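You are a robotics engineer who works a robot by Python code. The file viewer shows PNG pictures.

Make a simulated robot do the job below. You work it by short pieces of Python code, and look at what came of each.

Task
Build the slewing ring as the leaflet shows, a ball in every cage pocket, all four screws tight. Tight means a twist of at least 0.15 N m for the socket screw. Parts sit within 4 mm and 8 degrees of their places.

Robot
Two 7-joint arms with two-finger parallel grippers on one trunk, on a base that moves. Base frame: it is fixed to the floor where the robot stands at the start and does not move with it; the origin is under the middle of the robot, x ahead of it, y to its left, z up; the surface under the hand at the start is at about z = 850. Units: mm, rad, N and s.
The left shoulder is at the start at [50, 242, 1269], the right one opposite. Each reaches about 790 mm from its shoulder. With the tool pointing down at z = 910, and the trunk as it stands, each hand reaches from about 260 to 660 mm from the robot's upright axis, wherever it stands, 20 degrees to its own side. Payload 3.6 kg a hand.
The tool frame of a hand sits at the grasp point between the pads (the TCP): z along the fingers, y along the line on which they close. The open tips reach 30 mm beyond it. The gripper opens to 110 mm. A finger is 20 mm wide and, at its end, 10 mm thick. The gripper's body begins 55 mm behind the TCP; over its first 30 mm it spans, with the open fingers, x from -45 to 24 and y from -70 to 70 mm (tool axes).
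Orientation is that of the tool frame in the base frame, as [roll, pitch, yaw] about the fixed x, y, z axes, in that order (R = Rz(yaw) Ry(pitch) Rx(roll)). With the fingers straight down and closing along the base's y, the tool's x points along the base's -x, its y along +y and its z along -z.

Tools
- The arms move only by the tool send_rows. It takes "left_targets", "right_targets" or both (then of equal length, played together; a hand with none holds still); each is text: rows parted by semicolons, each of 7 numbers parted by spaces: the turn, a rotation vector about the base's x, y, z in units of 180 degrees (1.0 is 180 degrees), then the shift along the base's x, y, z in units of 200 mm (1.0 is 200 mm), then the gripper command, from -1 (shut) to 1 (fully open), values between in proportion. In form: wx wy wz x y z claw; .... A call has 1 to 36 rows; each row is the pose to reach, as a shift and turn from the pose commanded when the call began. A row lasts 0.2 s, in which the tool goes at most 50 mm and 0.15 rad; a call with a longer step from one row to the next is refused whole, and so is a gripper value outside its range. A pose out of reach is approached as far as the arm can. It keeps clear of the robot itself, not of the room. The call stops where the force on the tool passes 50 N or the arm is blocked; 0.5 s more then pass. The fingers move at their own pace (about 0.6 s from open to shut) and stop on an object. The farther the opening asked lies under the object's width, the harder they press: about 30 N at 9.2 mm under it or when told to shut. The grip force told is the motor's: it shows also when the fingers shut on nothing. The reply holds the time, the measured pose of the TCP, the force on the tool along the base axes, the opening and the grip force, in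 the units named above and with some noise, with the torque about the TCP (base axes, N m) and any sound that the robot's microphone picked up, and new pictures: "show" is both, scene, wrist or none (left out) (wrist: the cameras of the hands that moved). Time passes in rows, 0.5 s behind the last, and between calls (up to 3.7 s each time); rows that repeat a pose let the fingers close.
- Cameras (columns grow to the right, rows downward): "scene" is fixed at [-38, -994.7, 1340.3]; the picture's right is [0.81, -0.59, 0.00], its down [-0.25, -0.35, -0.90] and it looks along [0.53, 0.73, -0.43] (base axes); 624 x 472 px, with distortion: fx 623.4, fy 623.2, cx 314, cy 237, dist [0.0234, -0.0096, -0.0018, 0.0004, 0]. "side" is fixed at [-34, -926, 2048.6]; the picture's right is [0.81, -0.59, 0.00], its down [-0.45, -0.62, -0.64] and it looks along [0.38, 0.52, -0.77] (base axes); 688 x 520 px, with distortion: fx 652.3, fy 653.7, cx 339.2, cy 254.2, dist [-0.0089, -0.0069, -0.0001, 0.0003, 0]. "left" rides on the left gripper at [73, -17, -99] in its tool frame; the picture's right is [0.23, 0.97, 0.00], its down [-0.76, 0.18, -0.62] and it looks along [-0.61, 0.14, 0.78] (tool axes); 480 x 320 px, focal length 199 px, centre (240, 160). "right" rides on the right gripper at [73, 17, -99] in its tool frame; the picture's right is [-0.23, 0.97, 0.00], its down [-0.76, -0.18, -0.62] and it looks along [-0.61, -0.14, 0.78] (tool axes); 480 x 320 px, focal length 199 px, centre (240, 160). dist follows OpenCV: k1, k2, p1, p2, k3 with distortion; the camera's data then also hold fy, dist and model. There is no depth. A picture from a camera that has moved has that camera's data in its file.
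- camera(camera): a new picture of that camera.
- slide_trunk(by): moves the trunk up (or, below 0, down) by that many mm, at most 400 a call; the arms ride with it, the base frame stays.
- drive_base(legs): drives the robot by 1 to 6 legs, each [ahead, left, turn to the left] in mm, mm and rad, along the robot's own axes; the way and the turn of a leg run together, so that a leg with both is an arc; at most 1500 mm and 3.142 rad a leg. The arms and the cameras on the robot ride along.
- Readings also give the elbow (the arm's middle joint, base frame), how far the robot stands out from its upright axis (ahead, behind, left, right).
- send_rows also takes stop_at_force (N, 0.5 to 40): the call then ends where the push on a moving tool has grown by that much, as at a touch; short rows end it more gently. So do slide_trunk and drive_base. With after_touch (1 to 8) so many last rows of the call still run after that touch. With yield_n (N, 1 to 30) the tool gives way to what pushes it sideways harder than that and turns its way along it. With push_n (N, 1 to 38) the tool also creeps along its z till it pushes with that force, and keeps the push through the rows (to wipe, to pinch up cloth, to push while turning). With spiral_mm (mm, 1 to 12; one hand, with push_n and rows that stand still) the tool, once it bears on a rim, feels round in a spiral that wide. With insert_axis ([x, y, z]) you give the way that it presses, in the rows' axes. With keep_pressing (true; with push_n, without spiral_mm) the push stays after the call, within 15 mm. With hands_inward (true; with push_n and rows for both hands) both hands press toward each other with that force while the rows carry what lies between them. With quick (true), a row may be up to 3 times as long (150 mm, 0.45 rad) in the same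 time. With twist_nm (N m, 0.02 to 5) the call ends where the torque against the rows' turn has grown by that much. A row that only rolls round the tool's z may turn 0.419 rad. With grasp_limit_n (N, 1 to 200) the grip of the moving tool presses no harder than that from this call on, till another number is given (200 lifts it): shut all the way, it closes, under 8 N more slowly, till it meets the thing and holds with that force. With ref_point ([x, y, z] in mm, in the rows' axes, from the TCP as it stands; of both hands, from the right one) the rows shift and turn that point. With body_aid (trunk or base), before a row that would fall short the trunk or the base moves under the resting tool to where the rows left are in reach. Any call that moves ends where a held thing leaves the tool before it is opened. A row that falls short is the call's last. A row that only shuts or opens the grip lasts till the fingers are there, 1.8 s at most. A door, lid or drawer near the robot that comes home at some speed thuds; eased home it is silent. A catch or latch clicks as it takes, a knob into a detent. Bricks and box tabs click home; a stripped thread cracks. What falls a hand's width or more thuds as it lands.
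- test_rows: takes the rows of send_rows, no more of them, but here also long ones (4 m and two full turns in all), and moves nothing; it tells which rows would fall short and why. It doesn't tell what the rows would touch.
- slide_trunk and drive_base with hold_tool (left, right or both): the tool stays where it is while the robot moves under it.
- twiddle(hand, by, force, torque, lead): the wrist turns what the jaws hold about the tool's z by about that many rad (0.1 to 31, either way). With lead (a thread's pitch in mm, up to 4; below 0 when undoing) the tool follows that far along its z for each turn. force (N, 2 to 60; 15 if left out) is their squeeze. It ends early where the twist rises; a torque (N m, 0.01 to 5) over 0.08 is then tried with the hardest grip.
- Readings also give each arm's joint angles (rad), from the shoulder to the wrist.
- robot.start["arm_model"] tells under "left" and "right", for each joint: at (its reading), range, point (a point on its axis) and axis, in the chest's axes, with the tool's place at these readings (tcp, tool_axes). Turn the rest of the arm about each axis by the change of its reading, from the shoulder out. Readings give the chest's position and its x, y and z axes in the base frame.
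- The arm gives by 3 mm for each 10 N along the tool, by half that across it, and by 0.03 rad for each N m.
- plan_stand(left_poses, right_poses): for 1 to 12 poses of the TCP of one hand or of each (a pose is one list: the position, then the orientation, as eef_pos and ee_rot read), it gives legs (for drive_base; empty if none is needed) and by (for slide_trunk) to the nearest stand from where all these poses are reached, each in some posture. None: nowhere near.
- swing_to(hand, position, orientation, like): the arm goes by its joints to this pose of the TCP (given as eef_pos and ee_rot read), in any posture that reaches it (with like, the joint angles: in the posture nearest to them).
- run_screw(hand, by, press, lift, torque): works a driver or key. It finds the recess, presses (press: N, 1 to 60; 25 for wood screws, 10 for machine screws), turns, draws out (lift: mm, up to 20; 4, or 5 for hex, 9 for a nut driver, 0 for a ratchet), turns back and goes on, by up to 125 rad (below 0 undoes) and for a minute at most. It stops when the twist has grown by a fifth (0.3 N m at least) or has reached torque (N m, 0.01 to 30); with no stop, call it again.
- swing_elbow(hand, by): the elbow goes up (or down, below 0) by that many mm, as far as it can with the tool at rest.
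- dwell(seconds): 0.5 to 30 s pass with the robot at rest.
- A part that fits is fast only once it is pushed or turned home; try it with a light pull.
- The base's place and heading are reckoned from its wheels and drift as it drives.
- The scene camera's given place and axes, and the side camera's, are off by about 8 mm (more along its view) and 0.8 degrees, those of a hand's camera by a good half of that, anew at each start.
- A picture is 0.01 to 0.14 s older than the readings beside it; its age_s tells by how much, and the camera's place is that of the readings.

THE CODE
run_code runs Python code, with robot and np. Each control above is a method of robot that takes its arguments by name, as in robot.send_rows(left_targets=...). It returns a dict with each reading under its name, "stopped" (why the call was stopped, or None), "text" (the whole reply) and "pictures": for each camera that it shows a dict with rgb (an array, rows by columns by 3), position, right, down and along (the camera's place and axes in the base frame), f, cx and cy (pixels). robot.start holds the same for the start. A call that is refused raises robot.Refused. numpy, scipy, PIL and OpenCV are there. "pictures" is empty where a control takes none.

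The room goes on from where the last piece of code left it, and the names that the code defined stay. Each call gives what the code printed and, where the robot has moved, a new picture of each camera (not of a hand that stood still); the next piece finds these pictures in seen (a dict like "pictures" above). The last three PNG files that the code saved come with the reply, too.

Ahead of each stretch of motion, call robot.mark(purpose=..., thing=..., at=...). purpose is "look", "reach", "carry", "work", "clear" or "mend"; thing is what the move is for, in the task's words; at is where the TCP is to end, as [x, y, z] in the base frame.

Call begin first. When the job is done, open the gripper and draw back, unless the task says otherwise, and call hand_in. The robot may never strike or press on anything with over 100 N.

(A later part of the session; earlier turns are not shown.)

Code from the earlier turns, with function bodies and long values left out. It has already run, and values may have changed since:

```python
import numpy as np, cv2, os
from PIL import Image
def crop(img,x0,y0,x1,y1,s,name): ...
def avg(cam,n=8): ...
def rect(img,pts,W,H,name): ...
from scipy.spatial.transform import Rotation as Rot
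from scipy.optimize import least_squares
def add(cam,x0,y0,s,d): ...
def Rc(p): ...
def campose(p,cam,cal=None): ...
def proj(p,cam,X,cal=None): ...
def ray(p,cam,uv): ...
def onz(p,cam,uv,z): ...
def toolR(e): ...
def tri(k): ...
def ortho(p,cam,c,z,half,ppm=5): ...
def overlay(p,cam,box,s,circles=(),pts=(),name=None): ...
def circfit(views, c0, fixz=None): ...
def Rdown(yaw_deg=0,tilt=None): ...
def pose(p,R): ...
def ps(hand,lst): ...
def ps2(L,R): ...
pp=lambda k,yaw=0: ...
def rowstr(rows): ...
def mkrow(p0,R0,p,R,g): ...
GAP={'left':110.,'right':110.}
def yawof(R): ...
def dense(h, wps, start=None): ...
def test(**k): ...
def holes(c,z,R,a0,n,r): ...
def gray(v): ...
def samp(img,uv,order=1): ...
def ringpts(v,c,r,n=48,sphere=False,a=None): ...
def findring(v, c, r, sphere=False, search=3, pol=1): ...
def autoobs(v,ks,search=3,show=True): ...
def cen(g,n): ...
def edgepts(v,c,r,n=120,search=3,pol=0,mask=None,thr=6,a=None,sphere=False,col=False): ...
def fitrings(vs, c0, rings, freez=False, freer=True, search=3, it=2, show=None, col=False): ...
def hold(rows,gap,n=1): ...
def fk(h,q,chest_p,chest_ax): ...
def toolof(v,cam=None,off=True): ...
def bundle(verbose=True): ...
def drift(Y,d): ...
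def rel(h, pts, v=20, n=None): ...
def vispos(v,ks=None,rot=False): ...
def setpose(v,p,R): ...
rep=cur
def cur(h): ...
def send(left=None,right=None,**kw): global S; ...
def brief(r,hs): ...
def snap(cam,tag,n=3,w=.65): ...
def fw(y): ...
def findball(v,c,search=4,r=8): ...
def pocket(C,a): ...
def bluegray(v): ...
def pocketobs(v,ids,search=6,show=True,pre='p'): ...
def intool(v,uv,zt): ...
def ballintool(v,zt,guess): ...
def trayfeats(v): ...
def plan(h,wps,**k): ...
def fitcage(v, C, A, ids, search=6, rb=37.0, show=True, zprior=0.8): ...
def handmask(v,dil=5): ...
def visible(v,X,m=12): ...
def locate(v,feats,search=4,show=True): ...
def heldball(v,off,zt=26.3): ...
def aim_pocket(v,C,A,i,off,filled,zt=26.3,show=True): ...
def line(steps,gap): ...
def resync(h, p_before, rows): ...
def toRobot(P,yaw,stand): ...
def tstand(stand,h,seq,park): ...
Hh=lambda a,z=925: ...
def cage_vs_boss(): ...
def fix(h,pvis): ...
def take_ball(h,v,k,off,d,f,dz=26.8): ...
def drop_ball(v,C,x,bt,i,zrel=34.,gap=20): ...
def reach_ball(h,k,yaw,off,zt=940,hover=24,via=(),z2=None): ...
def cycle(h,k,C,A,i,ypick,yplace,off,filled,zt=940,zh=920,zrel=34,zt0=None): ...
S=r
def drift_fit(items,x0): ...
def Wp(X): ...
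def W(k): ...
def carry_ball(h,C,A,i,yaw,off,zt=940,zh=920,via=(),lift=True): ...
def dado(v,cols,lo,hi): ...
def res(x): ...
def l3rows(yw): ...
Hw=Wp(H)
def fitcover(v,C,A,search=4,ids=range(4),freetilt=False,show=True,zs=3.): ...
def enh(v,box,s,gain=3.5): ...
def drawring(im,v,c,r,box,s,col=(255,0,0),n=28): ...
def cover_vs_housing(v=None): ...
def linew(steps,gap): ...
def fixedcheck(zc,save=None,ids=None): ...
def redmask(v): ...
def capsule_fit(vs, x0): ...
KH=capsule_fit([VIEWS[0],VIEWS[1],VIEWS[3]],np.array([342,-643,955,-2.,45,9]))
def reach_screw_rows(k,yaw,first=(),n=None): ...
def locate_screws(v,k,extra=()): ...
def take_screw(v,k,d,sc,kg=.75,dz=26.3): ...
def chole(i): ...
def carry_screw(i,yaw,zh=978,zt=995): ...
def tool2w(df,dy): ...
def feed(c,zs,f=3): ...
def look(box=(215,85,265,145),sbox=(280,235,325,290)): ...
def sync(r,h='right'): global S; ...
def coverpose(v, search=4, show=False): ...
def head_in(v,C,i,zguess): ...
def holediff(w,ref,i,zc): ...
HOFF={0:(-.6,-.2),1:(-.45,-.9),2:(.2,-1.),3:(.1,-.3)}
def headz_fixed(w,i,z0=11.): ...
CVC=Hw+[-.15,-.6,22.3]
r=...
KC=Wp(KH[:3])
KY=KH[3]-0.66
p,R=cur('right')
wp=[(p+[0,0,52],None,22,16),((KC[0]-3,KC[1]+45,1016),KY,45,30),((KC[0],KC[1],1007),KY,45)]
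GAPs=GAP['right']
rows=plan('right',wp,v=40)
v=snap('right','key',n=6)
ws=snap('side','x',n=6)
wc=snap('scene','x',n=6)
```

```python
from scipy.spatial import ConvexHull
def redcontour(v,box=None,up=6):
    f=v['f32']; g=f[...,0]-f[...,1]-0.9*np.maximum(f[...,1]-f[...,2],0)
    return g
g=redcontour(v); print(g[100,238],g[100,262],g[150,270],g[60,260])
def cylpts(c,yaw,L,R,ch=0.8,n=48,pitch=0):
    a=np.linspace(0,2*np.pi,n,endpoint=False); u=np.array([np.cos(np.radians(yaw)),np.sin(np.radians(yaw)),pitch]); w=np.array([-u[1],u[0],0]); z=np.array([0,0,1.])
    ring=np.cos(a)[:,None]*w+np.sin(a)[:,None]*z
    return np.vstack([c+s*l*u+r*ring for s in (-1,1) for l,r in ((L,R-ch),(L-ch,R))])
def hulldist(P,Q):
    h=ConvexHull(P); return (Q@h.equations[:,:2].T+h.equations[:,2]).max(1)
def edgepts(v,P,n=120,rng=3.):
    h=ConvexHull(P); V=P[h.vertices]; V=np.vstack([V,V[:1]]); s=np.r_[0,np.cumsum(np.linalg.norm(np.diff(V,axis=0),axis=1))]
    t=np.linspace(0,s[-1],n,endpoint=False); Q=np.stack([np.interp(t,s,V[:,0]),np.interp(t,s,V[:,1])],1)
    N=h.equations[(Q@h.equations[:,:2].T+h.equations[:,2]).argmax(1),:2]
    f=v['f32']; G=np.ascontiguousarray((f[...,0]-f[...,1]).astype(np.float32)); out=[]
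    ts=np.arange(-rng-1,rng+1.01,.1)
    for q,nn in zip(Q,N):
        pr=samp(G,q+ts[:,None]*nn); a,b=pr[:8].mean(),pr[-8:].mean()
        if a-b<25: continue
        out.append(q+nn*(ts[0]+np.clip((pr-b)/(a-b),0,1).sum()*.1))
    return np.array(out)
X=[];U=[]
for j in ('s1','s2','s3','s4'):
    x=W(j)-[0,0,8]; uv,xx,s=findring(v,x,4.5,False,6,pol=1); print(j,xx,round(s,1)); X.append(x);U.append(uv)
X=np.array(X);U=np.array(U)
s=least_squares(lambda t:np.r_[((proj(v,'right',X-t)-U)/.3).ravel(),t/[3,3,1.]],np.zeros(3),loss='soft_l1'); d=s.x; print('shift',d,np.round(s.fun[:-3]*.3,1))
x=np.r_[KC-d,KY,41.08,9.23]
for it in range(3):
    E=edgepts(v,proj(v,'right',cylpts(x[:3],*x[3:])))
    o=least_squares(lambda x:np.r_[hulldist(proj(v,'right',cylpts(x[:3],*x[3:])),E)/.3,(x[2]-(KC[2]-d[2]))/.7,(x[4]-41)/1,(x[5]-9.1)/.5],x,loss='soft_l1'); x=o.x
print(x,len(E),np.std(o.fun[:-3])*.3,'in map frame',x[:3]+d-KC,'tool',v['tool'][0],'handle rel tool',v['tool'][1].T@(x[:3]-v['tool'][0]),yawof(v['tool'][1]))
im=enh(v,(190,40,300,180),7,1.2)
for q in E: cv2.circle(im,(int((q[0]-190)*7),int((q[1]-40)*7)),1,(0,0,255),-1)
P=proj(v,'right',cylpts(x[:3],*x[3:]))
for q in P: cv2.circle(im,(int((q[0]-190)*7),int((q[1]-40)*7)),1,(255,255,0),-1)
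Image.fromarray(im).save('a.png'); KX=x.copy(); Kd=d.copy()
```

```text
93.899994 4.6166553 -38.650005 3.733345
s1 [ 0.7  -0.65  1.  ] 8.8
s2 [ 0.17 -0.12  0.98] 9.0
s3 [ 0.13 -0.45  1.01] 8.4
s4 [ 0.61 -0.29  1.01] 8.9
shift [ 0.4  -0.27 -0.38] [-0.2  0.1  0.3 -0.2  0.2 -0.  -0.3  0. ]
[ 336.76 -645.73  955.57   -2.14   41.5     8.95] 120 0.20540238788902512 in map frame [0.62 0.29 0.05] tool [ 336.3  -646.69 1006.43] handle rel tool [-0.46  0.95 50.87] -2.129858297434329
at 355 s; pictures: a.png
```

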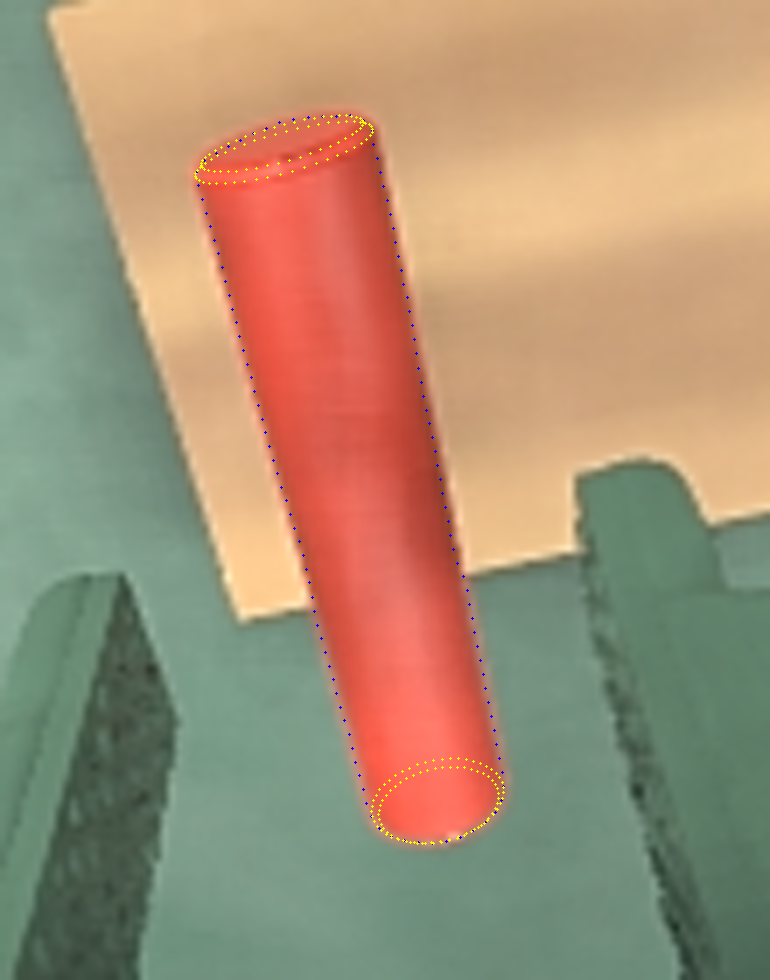

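```python
p,R=cur('right'); dd=KX[:3]-v['tool'][0]; t=p+dd*[.8,.8,1]+[0,0,-8]; print(t)
send(right=plan('right',[(np.r_[t[:2],p[2]-22],None,45,10),(t,None,30)],v=22))
def fithandle(v,x0,zfix=None):
    x=np.array(x0,float)
    for it in range(3):
        E=edgepts(v,proj(v,'right',cylpts(x[:3],*x[3:])))
        o=least_squares(lambda y:np.r_[hulldist(proj(v,'right',cylpts(y[:3],*y[3:])),E)/.3,(y[2]-x0[2])/1.,(y[4]-41.5)/.2,(y[5]-8.95)/.1],x,loss='soft_l1'); x=o.x
    print(len(E),'rms %.2f'%(np.std(o.fun[:-3])*.3),x,'rel tool',v['tool'][1].T@(x[:3]-v['tool'][0]),'dyaw %.2f'%(x[3]-yawof(v['tool'][1])))
    im=enh(v,(190,40,310,215),6,1.2)
    for q in E: cv2.circle(im,(int((q[0]-190)*6),int((q[1]-40)*6)),1,(0,0,255),-1)
    for q in proj(v,'right',cylpts(x[:3],*x[3:])): cv2.circle(im,(int((q[0]-190)*6),int((q[1]-40)*6)),1,(255,255,0),-1)
    Image.fromarray(im).save('a.png'); return x
v=snap('right','key2',n=6)
x=fithandle(v,KX)
```

```text
[ 336.9  -645.53  948.13]
right t=356.4 cmd [ 336.9  -645.53  948.13] yaw -2.1 | rep-cmd [-1.07 -0.6  -1.29] [ 0.16  0.16 -0.06] gap 29.8 grip 0.1 F [1.0, 0.0, 0.5] M [0.02, 0.0, 0.01] q [1.211, 0.665, -1.148, 1.031, 1.782, -1.826, 0.311]
90 rms 0.29 [ 336.74 -645.01  956.06   -1.83   41.5     8.99] rel tool [-0.18  0.74 -8.37] dyaw 0.32
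at 356 s; pictures: scene, right, side, a.png
```

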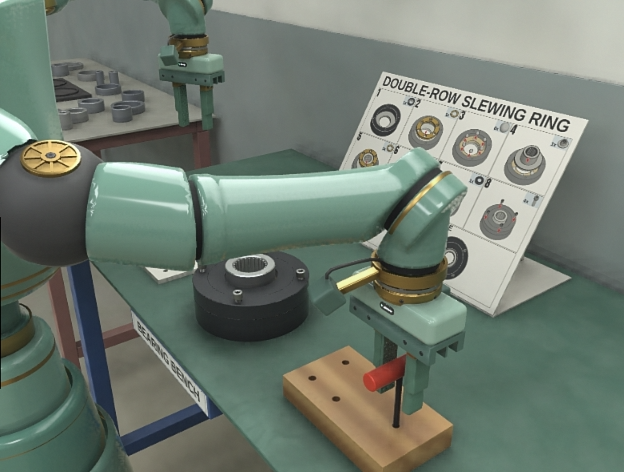

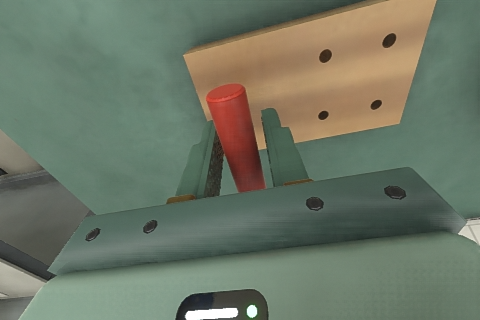

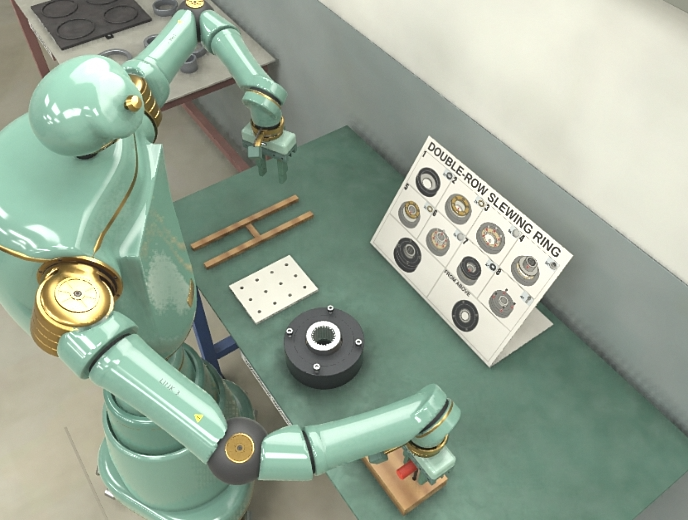

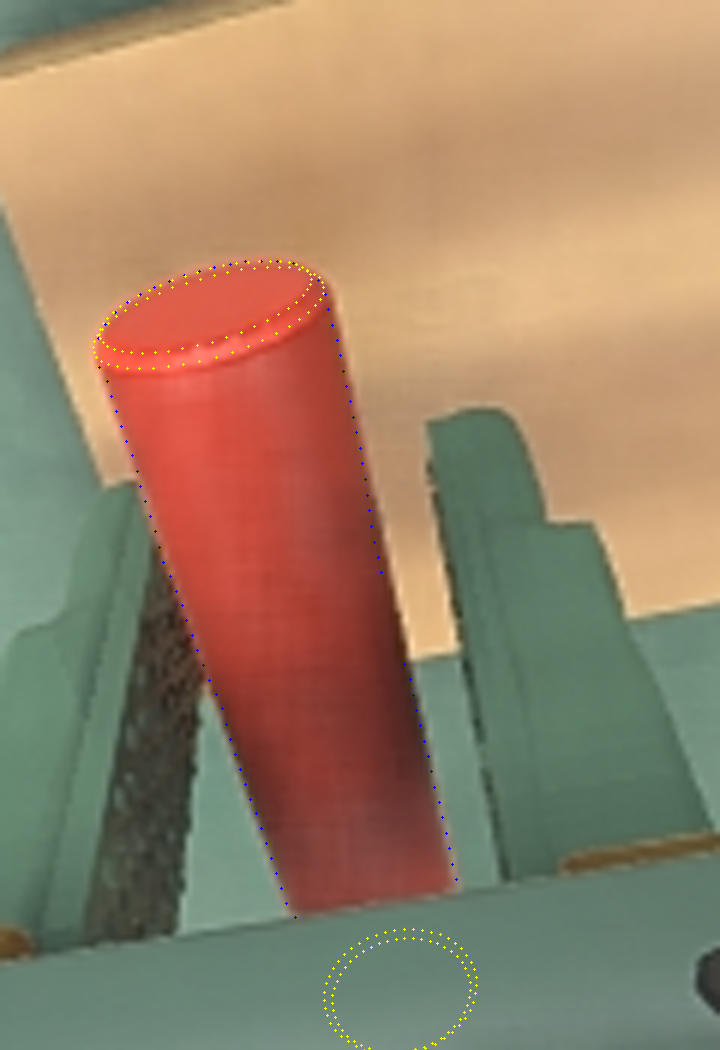

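```python
c=tool2w(0.15,0.55)
r=send(right=[[0,0,0,c[0]/200,c[1]/200,0,-1]]*4,grasp_limit_n=200)
v=snap('right','key3',n=6)
x=fithandle(v,x)
KG=dict(cmd=[a.copy() for a in cur('right')],rep=rep('right'),v=v)
wc=snap('scene','keyheld',n=8); ws=snap('side','keyheld',n=8); KG['wc']=wc; KG['ws']=ws
Image.fromarray(enh(wc,(365,340,435,440),9,1.5)).save('b.png')
```

```text
right t=357.6 cmd [ 337.07 -644.98  948.13] yaw -2.1 | rep-cmd [-0.19 -0.76 -1.85] [ 0.09  0.31 -0.06] gap 17.8 grip 30.0 F [0.0, -0.1, 1.9] M [-0.02, 0.03, -0.02] q [1.211, 0.663, -1.15, 1.031, 1.782, -1.827, 0.314]
94 rms 0.80 [ 337.   -645.34  956.11   -2.32   41.5     8.95] rel tool [ 0.02 -0.09 -8.62] dyaw -0.17
at 358 s; pictures: scene, right, side, a.png, b.png
```

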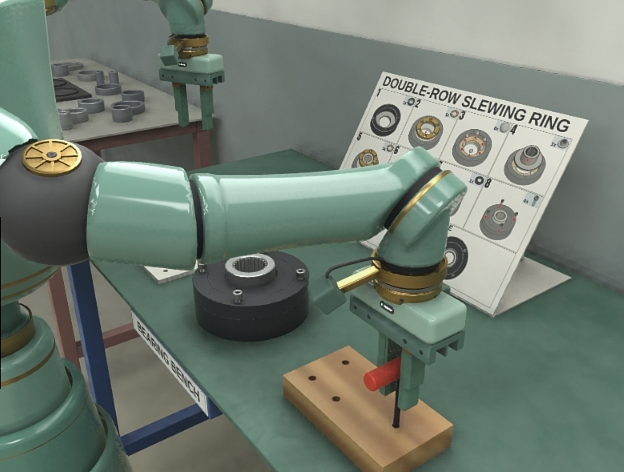

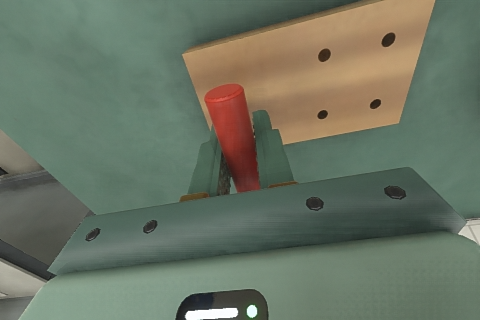

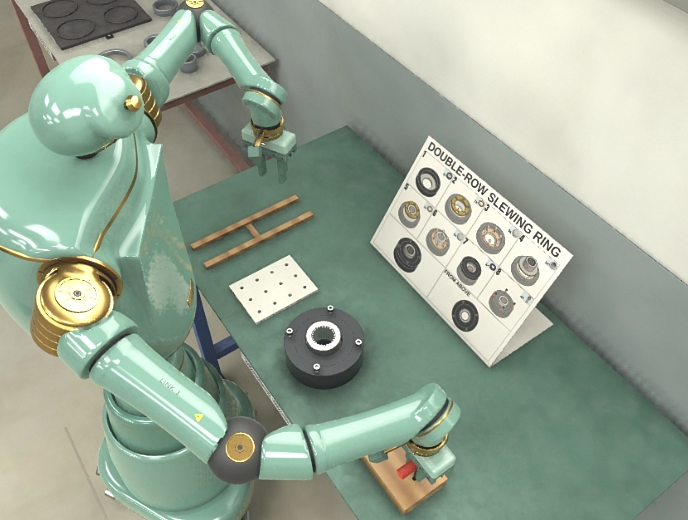

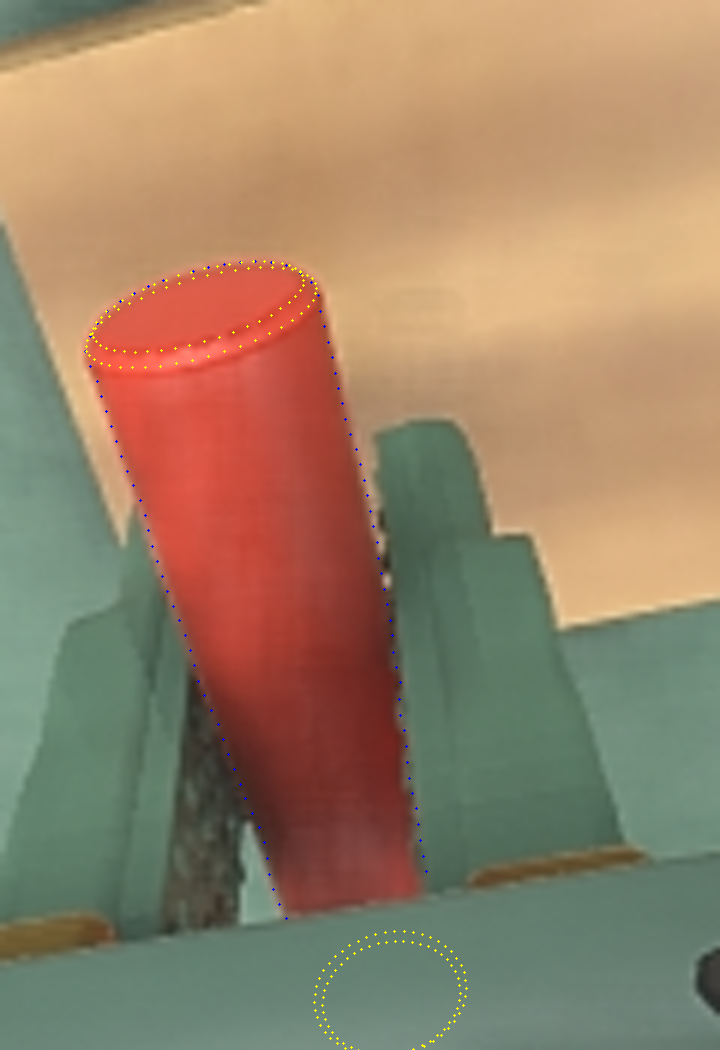

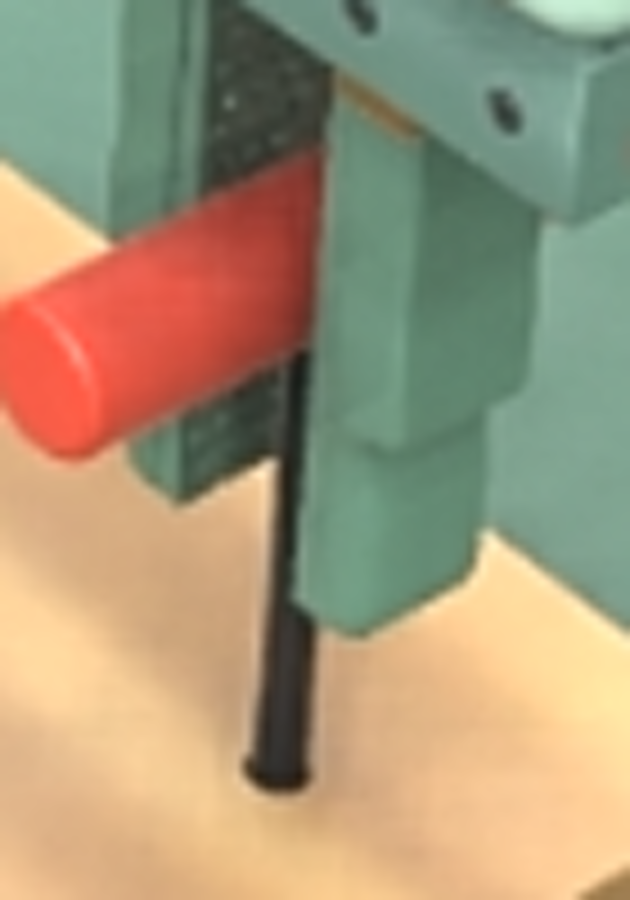

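```python
def screwxy(i): return chole(i)[:2]-0.7*np.array(HOFF[i])
p,R=cur('right'); t=screwxy(2); print(t)
robot.mark(purpose="carry",thing="hex key",at=[float(t[0]),float(t[1]),1025.])
r=send(right=line([(0,0,z) for z in (3,8,15,24,34)],0),stop_at_force=8)
if not r['stopped']:
    p,R=cur('right')
    rows=plan('right',[(np.r_[p[:2],1025],None,0,30),((t[0],t[1]-25,1043),-35,0,20),((t[0],t[1],1031),-35,0)],v=36)
    print(np.round([p+np.array(r[3:6])*200 for r in rows],1))
    tt=test(right=rows); print(tt)
    if tt=='every row is in reach':
        send(right=rows)
        v,vc=look(box=(215,60,275,120),sbox=(216,255,261,310))
```

```text
[ 316.61 -371.65]
right t=359.4 cmd [ 337.07 -644.98  982.13] yaw -2.1 | rep-cmd [-0.43  0.87 -1.73] [-0.12  0.11  0.02] gap 17.8 grip 29.7 F [0.2, 0.7, -0.3] M [-0.01, 0.02, -0.03] q [1.258, 0.698, -1.148, 1.103, 1.848, -1.916, 0.391]
[[ 337.1 -645.   990.7]
 [ 336.6 -639.6 1015.4]
 [ 334.1 -609.  1027.6]
 [ 331.3 -574.8 1030.1]
 [ 328.5 -540.7 1032.6]
 [ 325.7 -506.6 1035. ]
 [ 322.9 -472.4 1037.5]
 [ 320.  -438.3 1040. ]
 [ 317.4 -404.1 1041.5]
 [ 316.6 -379.4 1034.7]
 [ 316.6 -371.6 1031. ]]
every row is in reach
right t=362.1 cmd [ 316.61 -371.65 1031.  ] yaw -35.0 | rep-cmd [ 0.72  0.92 -1.12] [-0.    0.37 -0.17] gap 17.8 grip 30.0 F [0.3, 0.3, -0.7] M [0.01, 0.02, -0.04] q [1.435, 0.663, -1.471, 2.018, 2.053, -1.976, 2.0]
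at 362 s; pictures: scene, right, side, a.png
```

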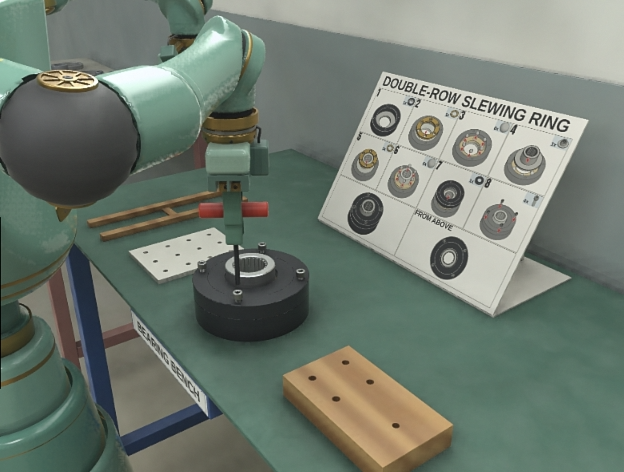

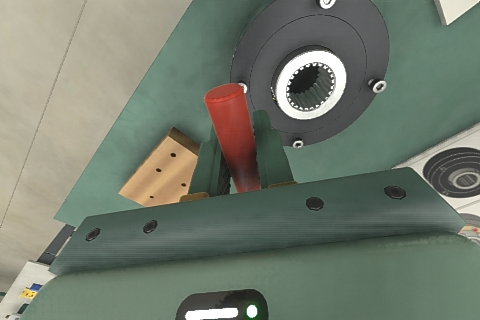

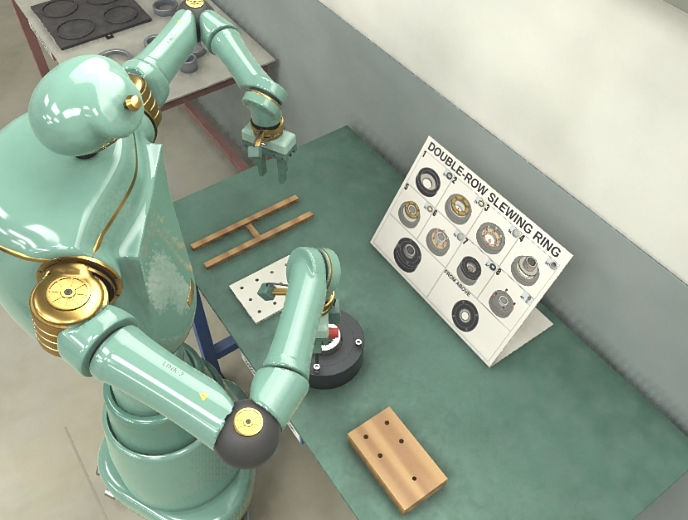

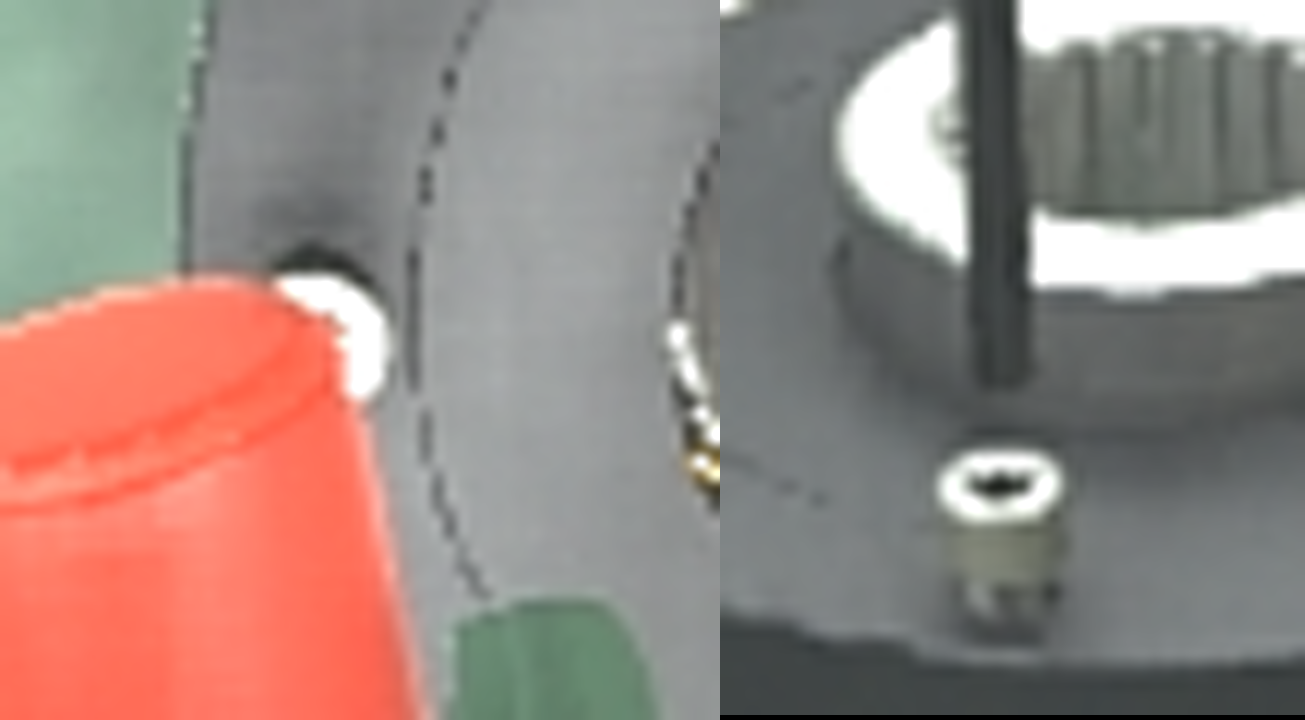

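```python
HZ={0:13.5,1:13.5,2:13.5,3:12.2}
def head(i): return np.r_[screwxy(i),CVC[2]+HZ[i]]
def ringshift(v,skip):
    X=[];U=[]
    for i in range(4):
        if i==skip or not visible(v,head(i)): continue
        uv,xx,s=findring(v,head(i),6.4,False,4,pol=-1); print('head',i,xx,round(s,1),end=' | ')
        if s>7: X.append(head(i));U.append(uv)
    b=np.r_[Hw[:2],923.5]
    uv,xx,s=findring(v,b,34.6,False,4,pol=-1); print('boss',xx,round(s,1))
    if s>7: X.append(b);U.append(uv)
    X=np.array(X);U=np.array(U)
    s=least_squares(lambda t:np.r_[((proj(v,'right',X-t)-U)/.3).ravel(),t/[3,3,1.]],np.zeros(3),loss='soft_l1'); d=s.x
    rel=v['tool'][1].T@(head(skip)-d-v['tool'][0])
    print('shift',d,'res',np.round(s.fun[:-3]*.3,1),'head in tool frame',rel); return d,rel
d,rel=ringshift(v,2)
im=enh(v,(215,60,275,120),12,1.0)
a=np.linspace(0,2*np.pi,40)
for q in proj(v,'right',head(2)-d+6.5*np.c_[np.cos(a),np.sin(a),0*a]): cv2.circle(im,(int((q[0]-215)*12),int((q[1]-60)*12)),2,(0,0,255),-1)
for q in proj(v,'right',v['tool'][0]+(np.c_[3.3*np.cos(a),3.3*np.sin(a),96+0*a])@v['tool'][1].T): cv2.circle(im,(int((q[0]-215)*12),int((q[1]-60)*12)),2,(255,255,0),-1)
Image.fromarray(im).save('a.png')
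x=fithandle(v,np.r_[v['tool'][0]+[0,0,8.6],-35,41.5,8.95]); Image.fromarray(im).save('a.png')
```

```text
head 0 [-0.75 -0.79  0.97] 9.7 | head 3 [-0.45 -1.25  0.96] 9.0 | boss [-0.75 -0.98  1.01] 10.5
shift [ 0.9  -0.11  0.9 ] res [-0.  -0.2 -0.1  0.4  0.1  0. ] head in tool frame [  0.58  -1.39 110.02]
82 rms 0.51 [ 317.23 -370.4  1039.46  -35.04   41.5     9.02] rel tool [ 0.3   0.18 -9.57] dyaw 0.05
at 362 s; pictures: a.png
```

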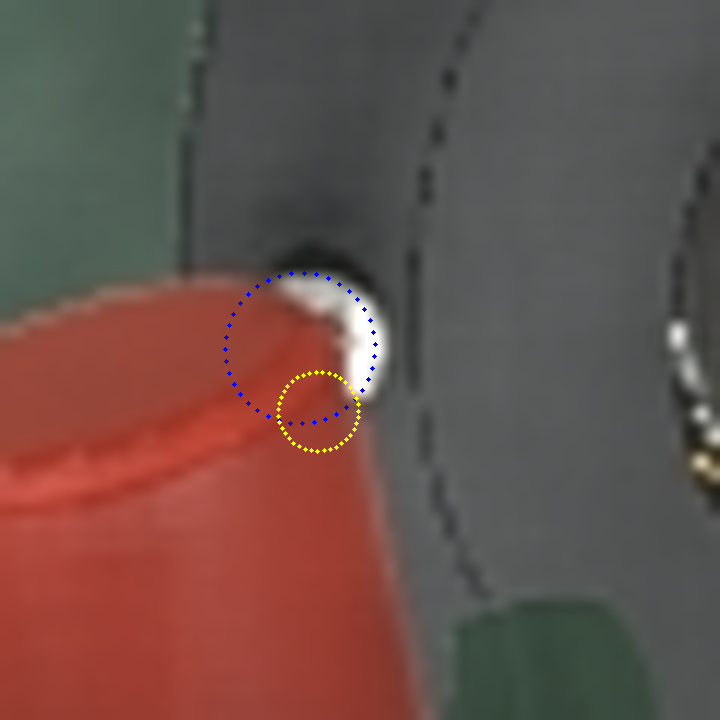

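```python
c=tool2w(-0.6,-0.7); p,R=cur('right')
send(right=line([(c[0]*.6,c[1]*.6,-4),(c[0],c[1],-7)],0))
v,vc=look(box=(215,60,275,120),sbox=(216,255,261,310))
h=head(2); robot.mark(purpose="work",thing="socket screw",at=[float(h[0]),float(h[1]),1008.])
P0=rep('right')
r=robot.run_screw(hand='right',by=40,press=10,lift=5,torque=0.4)
sync(r)
v=snap('right','k',w=0,n=5); vc=snap('scene','k',n=6); ws=snap('side','k',n=6)
Image.fromarray(enh(vc,(180,190,320,320),7,1.5)).save('b.png')
```

```text
right t=362.7 cmd [ 315.72 -371.88 1024.  ] yaw -35.0 | rep-cmd [ 0.47  0.05 -0.1 ] [ 0.02  0.44 -0.11] gap 17.8 grip 29.7 F [0.7, -0.5, 0.2] M [0.01, 0.02, 0.0] q [1.419, 0.665, -1.473, 2.016, 2.032, -1.967, 1.99]
clock: 439.9
right_eef_pos: [317.2, -374.0, 1022.2]
right_ee_rot: [-3.138, -0.025, 1.715]
right_wrist_force: [-0.2, 0.1, -0.7]
right_moment: [0.01, 0.01, 0.02]
right_finger_gap: 17.8
right_grasp_force: 29.8
right_joint angles: [1.805, 0.635, -1.937, 2.005, 2.023, -1.492, 2.594]
right_elbow: [96.0, -544.8, 1300.6]
turned: 2.985
pos [ 314.5  -372.79 1022.89] yaw -81.7 tilt [-0.44  1.52]
at 440 s; pictures: scene, right, side, a.png, b.png
```

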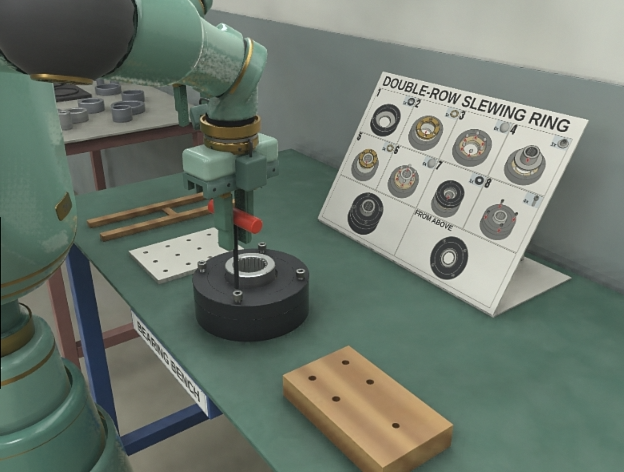

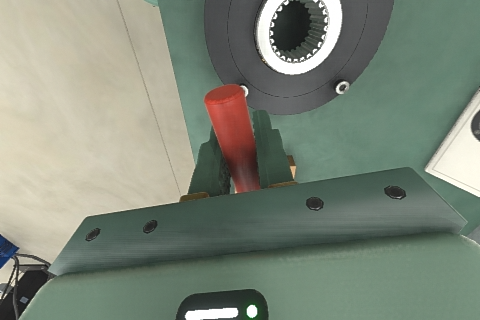

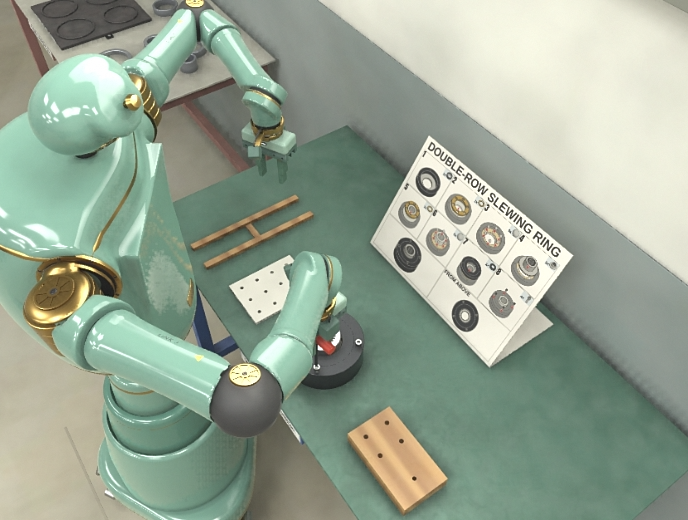

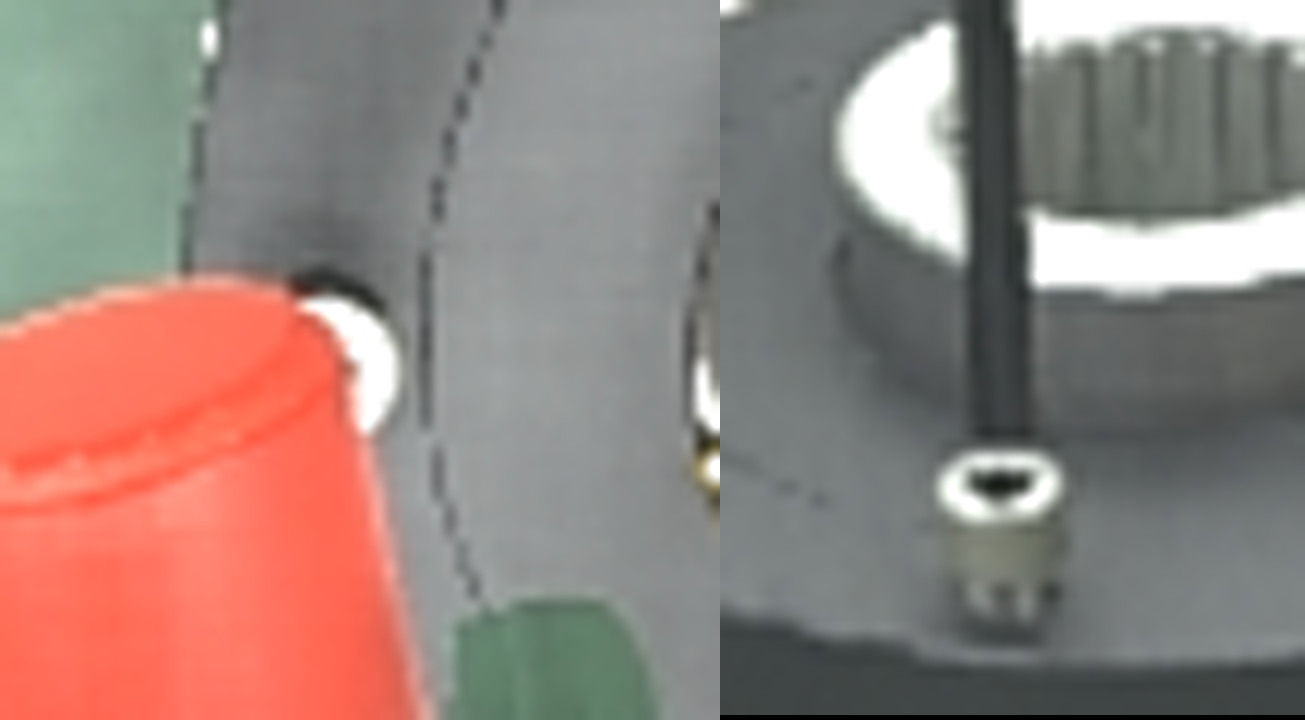

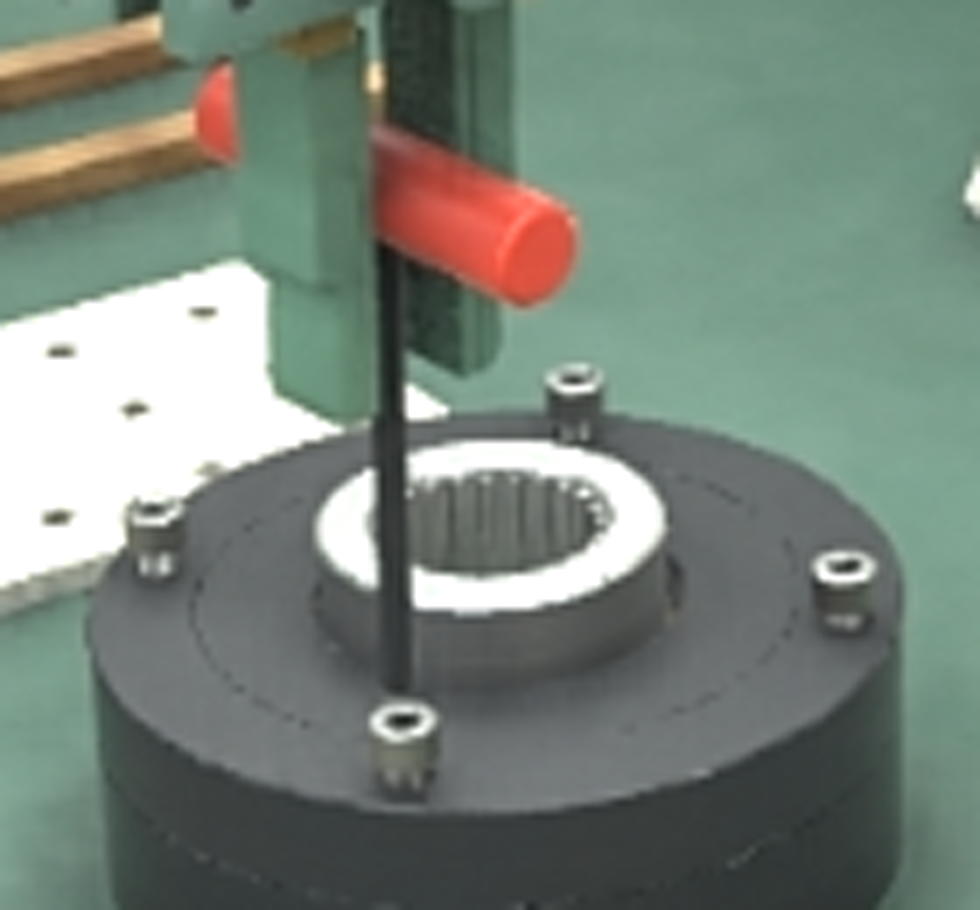

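```python
print(r['text']); print({k:v_ for k,v_ in r.items() if k not in ('text','pictures')})
for i in range(4): headz_fixed(ws,i,13); headz_fixed(vc,i,13)
print(rep('right'),P0)
```

```text
clock: 439.9
left_eef_pos: [491.0, 41.3, 1050.4]
left_ee_rot: [3.14, 0.002, -2.7]
left_wrist_force: [0.7, -0.5, 0.4]
left_moment: [0.0, -0.03, -0.02]
left_finger_gap: 42.7
left_grasp_force: 0.1
left_joint angles: [1.84, 1.337, -1.888, 2.424, -2.182, 1.747, -1.545]
left_elbow: [496.0, 326.3, 1278.0]
right_eef_pos: [317.2, -374.0, 1022.2]
right_ee_rot: [-3.138, -0.025, 1.715]
right_wrist_force: [-0.2, 0.1, -0.7]
right_moment: [0.01, 0.01, 0.02]
right_finger_gap: 17.8
right_grasp_force: 29.8
right_joint angles: [1.805, 0.635, -1.937, 2.005, 2.023, -1.492, 2.594]
right_elbow: [96.0, -544.8, 1300.6]
trunk travel left (down, up): [-384.0, 379.0]
robot x, y, heading: [69.9, -31.3, -0.603]
stands out: [461.0, 318.0, 605.0, 475.0]
chest position: [91.9, -48.3, 1271.0]
chest axes: [[0.8196, -0.5668, -0.0833], [0.5688, 0.8225, -0.0001], [0.0685, -0.0473, 0.9965]]
turned: 2.985
{'stopped': None, 'clock': 439.9, 'left_eef_pos': [491.0, 41.3, 1050.4], 'left_ee_rot': [3.14, 0.002, -2.7], 'left_wrist_force': [0.7, -0.5, 0.4], 'left_moment': [0.0, -0.03, -0.02], 'left_finger_gap': 42.7, 'left_grasp_force': 0.1, 'left_joint angles': [1.84, 1.337, -1.888, 2.424, -2.182, 1.747, -1.545], 'left_elbow': [496.0, 326.3, 1278.0], 'right_eef_pos': [317.2, -374.0, 1022.2], 'right_ee_rot': [-3.138, -0.025, 1.715], 'right_wrist_force': [-0.2, 0.1, -0.7], 'right_moment': [0.01, 0.01, 0.02], 'right_finger_gap': 17.8, 'right_grasp_force': 29.8, 'right_joint angles': [1.805, 0.635, -1.937, 2.005, 2.023, -1.492, 2.594], 'right_elbow': [96.0, -544.8, 1300.6], 'trunk travel left (down, up)': [-384.0, 379.0], 'robot x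, y, heading': [69.9, -31.3, -0.603], 'stands out': [461.0, 318.0, 605.0, 475.0], 'chest position': [91.9, -48.3, 1271.0], 'chest axes': [[0.8196, -0.5668, -0.0833], [0.5688, 0.8225, -0.0001], [0.0685, -0.0473, 0.9965]], 'turned': 2.985}
side 0 head top over cover 7.55 miss 1.38 [-1.35  1.53  0.37] 8.4
scene 0 head top over cover 13.30 miss 0.21 [ 0.21 -0.19  1.09] 5.7
side 1 head top over cover 8.70 miss 4.15 [-3.99  1.61  0.46] 5.2
scene 1 head top over cover 18.25 miss 1.88 [ 1.58 -3.39  1.07] 5.1
side 2 head top over cover 12.05 miss 0.08 [-0.07  0.26  1.03] 9.2
scene 2 head top over cover 11.95 miss 0.32 [-0.28  0.7   1.01] 7.5
side 3 head top over cover 12.30 miss 0.06 [0.05 0.2  1.06] 11.4
scene 3 head top over cover 11.80 miss 0.14 [-0.14  0.75  1.03] 8.2
(array([ 314.5 , -372.79, 1022.89]), array([[-0.14,  0.99, -0.01],
       [ 0.99,  0.14,  0.03],
       [ 0.03, -0.  , -1.  ]])) (array([ 316.19, -371.83, 1023.9 ]), array([[-0.82,  0.58, -0.01],
       [ 0.58,  0.82,  0.  ],
       [ 0.01, -0.  , -1.  ]]))
at 440 s; pictures: none, as the robot has not moved
```

```python
def FK(h,q,r=None):
    r=r or S; m=robot.start['arm_model'][h]; T=np.eye(4)
    for a,p,ax,qq in zip(m['at'],m['point'],m['axis'],q):
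        Rj=Rot.from_rotvec(np.array(ax)/np.linalg.norm(ax)*(qq-a)).as_matrix(); J=np.eye(4); J[:3,:3]=Rj; J[:3,3]=p-Rj@p; T=T@J
    C=np.array(r['chest axes']).T; c=np.array(r['chest position'])
    return c+C@(T[:3,:3]@m['tcp']+T[:3,3]), C@T[:3,:3]@np.array(m['tool_axes']).T
def IKpath(h,q,poses):
    q=np.array(q,float)
    for p,R in poses:
        for it in range(4):
            def e(q):
                a,B=FK(h,q); return np.r_[(a-p)/300,Rot.from_matrix(B@R.T).as_rotvec()]
            e0=e(q); J=np.array([(e(q+1e-4*u)-e0)/1e-4 for u in np.eye(7)]).T
            q=q-np.linalg.pinv(J)@e0
    return q
for h in ('left','right'): p,R=FK(h,S[h+'_joint angles']); print(h,p,yawof(R),cur(h)[0],yawof(cur(h)[1]))
print(robot.start['arm_model']['left']['range'])
pl,Rl=cur('left')
for i in (1,2,3,0):
    for yw in (-25,35):
        t=np.r_[screwxy(i),945]
        q=IKpath('left',S['left_joint angles'],[(pl+(t-pl)*s,Rdown(25+(yw-25)*s)) for s in np.linspace(0,1,15)])
        print(i,yw,np.round(q,2))
```

```text
left [ 490.78   41.03 1051.81] 25.510653301230207 [ 490.   40. 1050.] 24.99999999999999
right [ 317.83 -374.07 1024.24] -81.64465576261085 [ 314.5  -372.79 1022.89] -81.71284069064866
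[[-1.15192, 2.96706], [-0.40143, 2.56563], [-2.56563, 2.56563], [0.03491, 2.51327], [-2.86234, 2.86234], [-2.86234, 2.86234], [-3.00197, 3.00197]]
1 -25 [ 1.53  0.03 -1.88  1.71 -2.19  1.52 -1.69]
1 35 [ 1.43  0.05 -1.78  1.71 -2.33  1.66 -0.72]
2 -25 [ 1.5  -0.27 -1.86  1.16 -2.06  1.53 -1.96]
2 35 [ 1.43 -0.25 -1.76  1.16 -2.21  1.63 -0.96]
3 -25 [ 1.51 -0.18 -1.86  0.96 -1.98  1.51 -2.26]
3 35 [ 1.46 -0.17 -1.76  0.96 -2.11  1.59 -1.24]
0 -25 [ 1.56  0.17 -1.88  1.55 -2.09  1.47 -1.98]
0 35 [ 1.48  0.19 -1.78  1.55 -2.22  1.59 -0.99]
at 440 s; pictures: none, as the robot has not moved
```

```python
pr,Rr=cur('right'); pl,Rl=cur('left'); t=screwxy(1)
wr=[(pr+[0,0,30],None,0,14),((372,-630,1062),10,0)]
wl=[((t[0]+12,t[1]+25,1000),100,26,30),((t[0],t[1],966),108,26)]
GAP['right']=0
rr=plan('right',wr,v=36); rl=plan('left',wl,v=36); n=max(len(rr),len(rl)); rr=plan('right',wr,v=36,n=n); rl=plan('left',wl,v=36,n=n)
print(n,test(left=rl,right=rr))
def relrow(h,p,yaw,gap):
    p0,R0=cur(h); return [0,0,(yaw-yawof(R0))/180]+list((np.array(p)-p0)/200)+[gap/55-1]
for i,y0 in ((1,209),(2,225),(3,242),(0,226)):
    t=np.r_[screwxy(i),943]
    rows=[relrow('left',t+[0,0,30],100,26),relrow('left',t,100,26),relrow('left',t,y0,26),relrow('left',t,y0-140,26),relrow('left',t,y0-280,26)]
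    print(i,test(left=rows,right=[rr[-1]]*len(rows)))
```

```text
16 every row is in reach
1 every row is in reach
2 every row is in reach
3 every row is in reach
0 every row is in reach
at 440 s; pictures: scene, side
```

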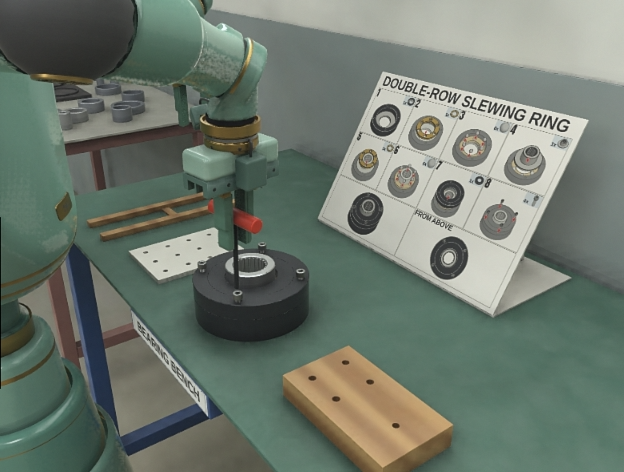

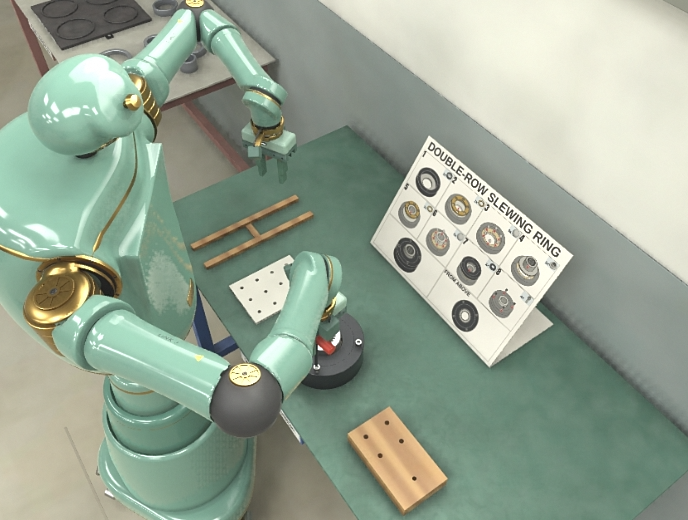

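```python
t=screwxy(1)
robot.mark(purpose="reach",thing="socket screw",at=[float(t[0]),float(t[1]),943.])
send(left=rl,right=rr)
def locate_head(i,hz=None):
    v=snap('left','head%d'%i,n=6,w=.65); H=head(i)
    w=dict(v); ff=v['f32']
    uv,xx,s=findring(w,H,6.4,False,7,pol=-1); print('target',xx,round(s,1))
    X=[H];U=[uv]
    for j in range(4):
        if j==i or not visible(v,head(j)): continue
        u,xx,s=findring(v,head(j),6.4,False,6,pol=-1); print('head',j,xx,round(s,1),end=' | ')
        if s>7: X.append(head(j));U.append(u)
    b=np.r_[Hw[:2],923.5]
    if visible(v,b):
        u,xx,s=findring(v,b,34.8,False,6,pol=-1); print('boss',xx,round(s,1))
        if s>7: X.append(b);U.append(u)
    X=np.array(X);U=np.array(U)
    s=least_squares(lambda t:np.r_[((proj(v,'left',X-t)-U)/.3).ravel(),t/[3,3,1.]],np.zeros(3),loss='soft_l1'); d=s.x
    sc=onz(v,'left',uv,H[2]-d[2]); print('\nshift',d,'res',np.round(s.fun[:-3]*.3,1),'head - tool',sc-v['tool'][0],'tool-cmd',v['tool'][0]-cur('left')[0])
    c=proj(v,'left',sc); x0,y0=int(c[0])-30,int(c[1])-30; im=enh(v,(x0,y0,x0+60,y0+60),10,1.1); a=np.linspace(0,2*np.pi,30)
    for q in proj(v,'left',sc+6.5*np.c_[np.cos(a),np.sin(a),0*a]): cv2.circle(im,(int((q[0]-x0)*10),int((q[1]-y0)*10)),2,(0,0,255),-1)
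    Image.fromarray(im).save('a.png'); return v,d,sc-v['tool'][0]
v,d,off=locate_head(1)
```

```text
left t=443.6 cmd [ 320.02 -269.94  966.  ] yaw 108.0 | rep-cmd [-0.83 -0.57  0.48] [0.08 0.19 0.66] gap 25.6 grip 0.1 F [-0.4, 0.5, 0.8] M [-0.01, -0.03, -0.04] q [1.356, 0.075, -1.637, 1.742, -2.466, 1.861, 0.45]
right t=443.6 cmd [ 372. -630. 1062.] yaw 10.0 | rep-cmd [ 1.57 -0.16  0.02] [-0.28  0.08  0.23] gap 17.8 grip 30.6 F [-0.6, -0.5, -0.3] M [-0.01, 0.04, -0.01] q [1.604, 0.639, -1.531, 1.044, 2.135, -1.894, 0.229]
target [-0.22 -0.83  0.99] 5.1
head 0 [ 1.43 -0.95  0.97] 12.2 | boss [ 3.03 -0.1   1.01] 6.2

shift [-0.01  0.18  1.53] res [ 0.3 -0.2 -0.2  0.2] head - tool [  0.41   0.35 -46.93] tool-cmd [-0.29 -0.2   0.17]
at 444 s; pictures: scene, right, left, side, a.png
```

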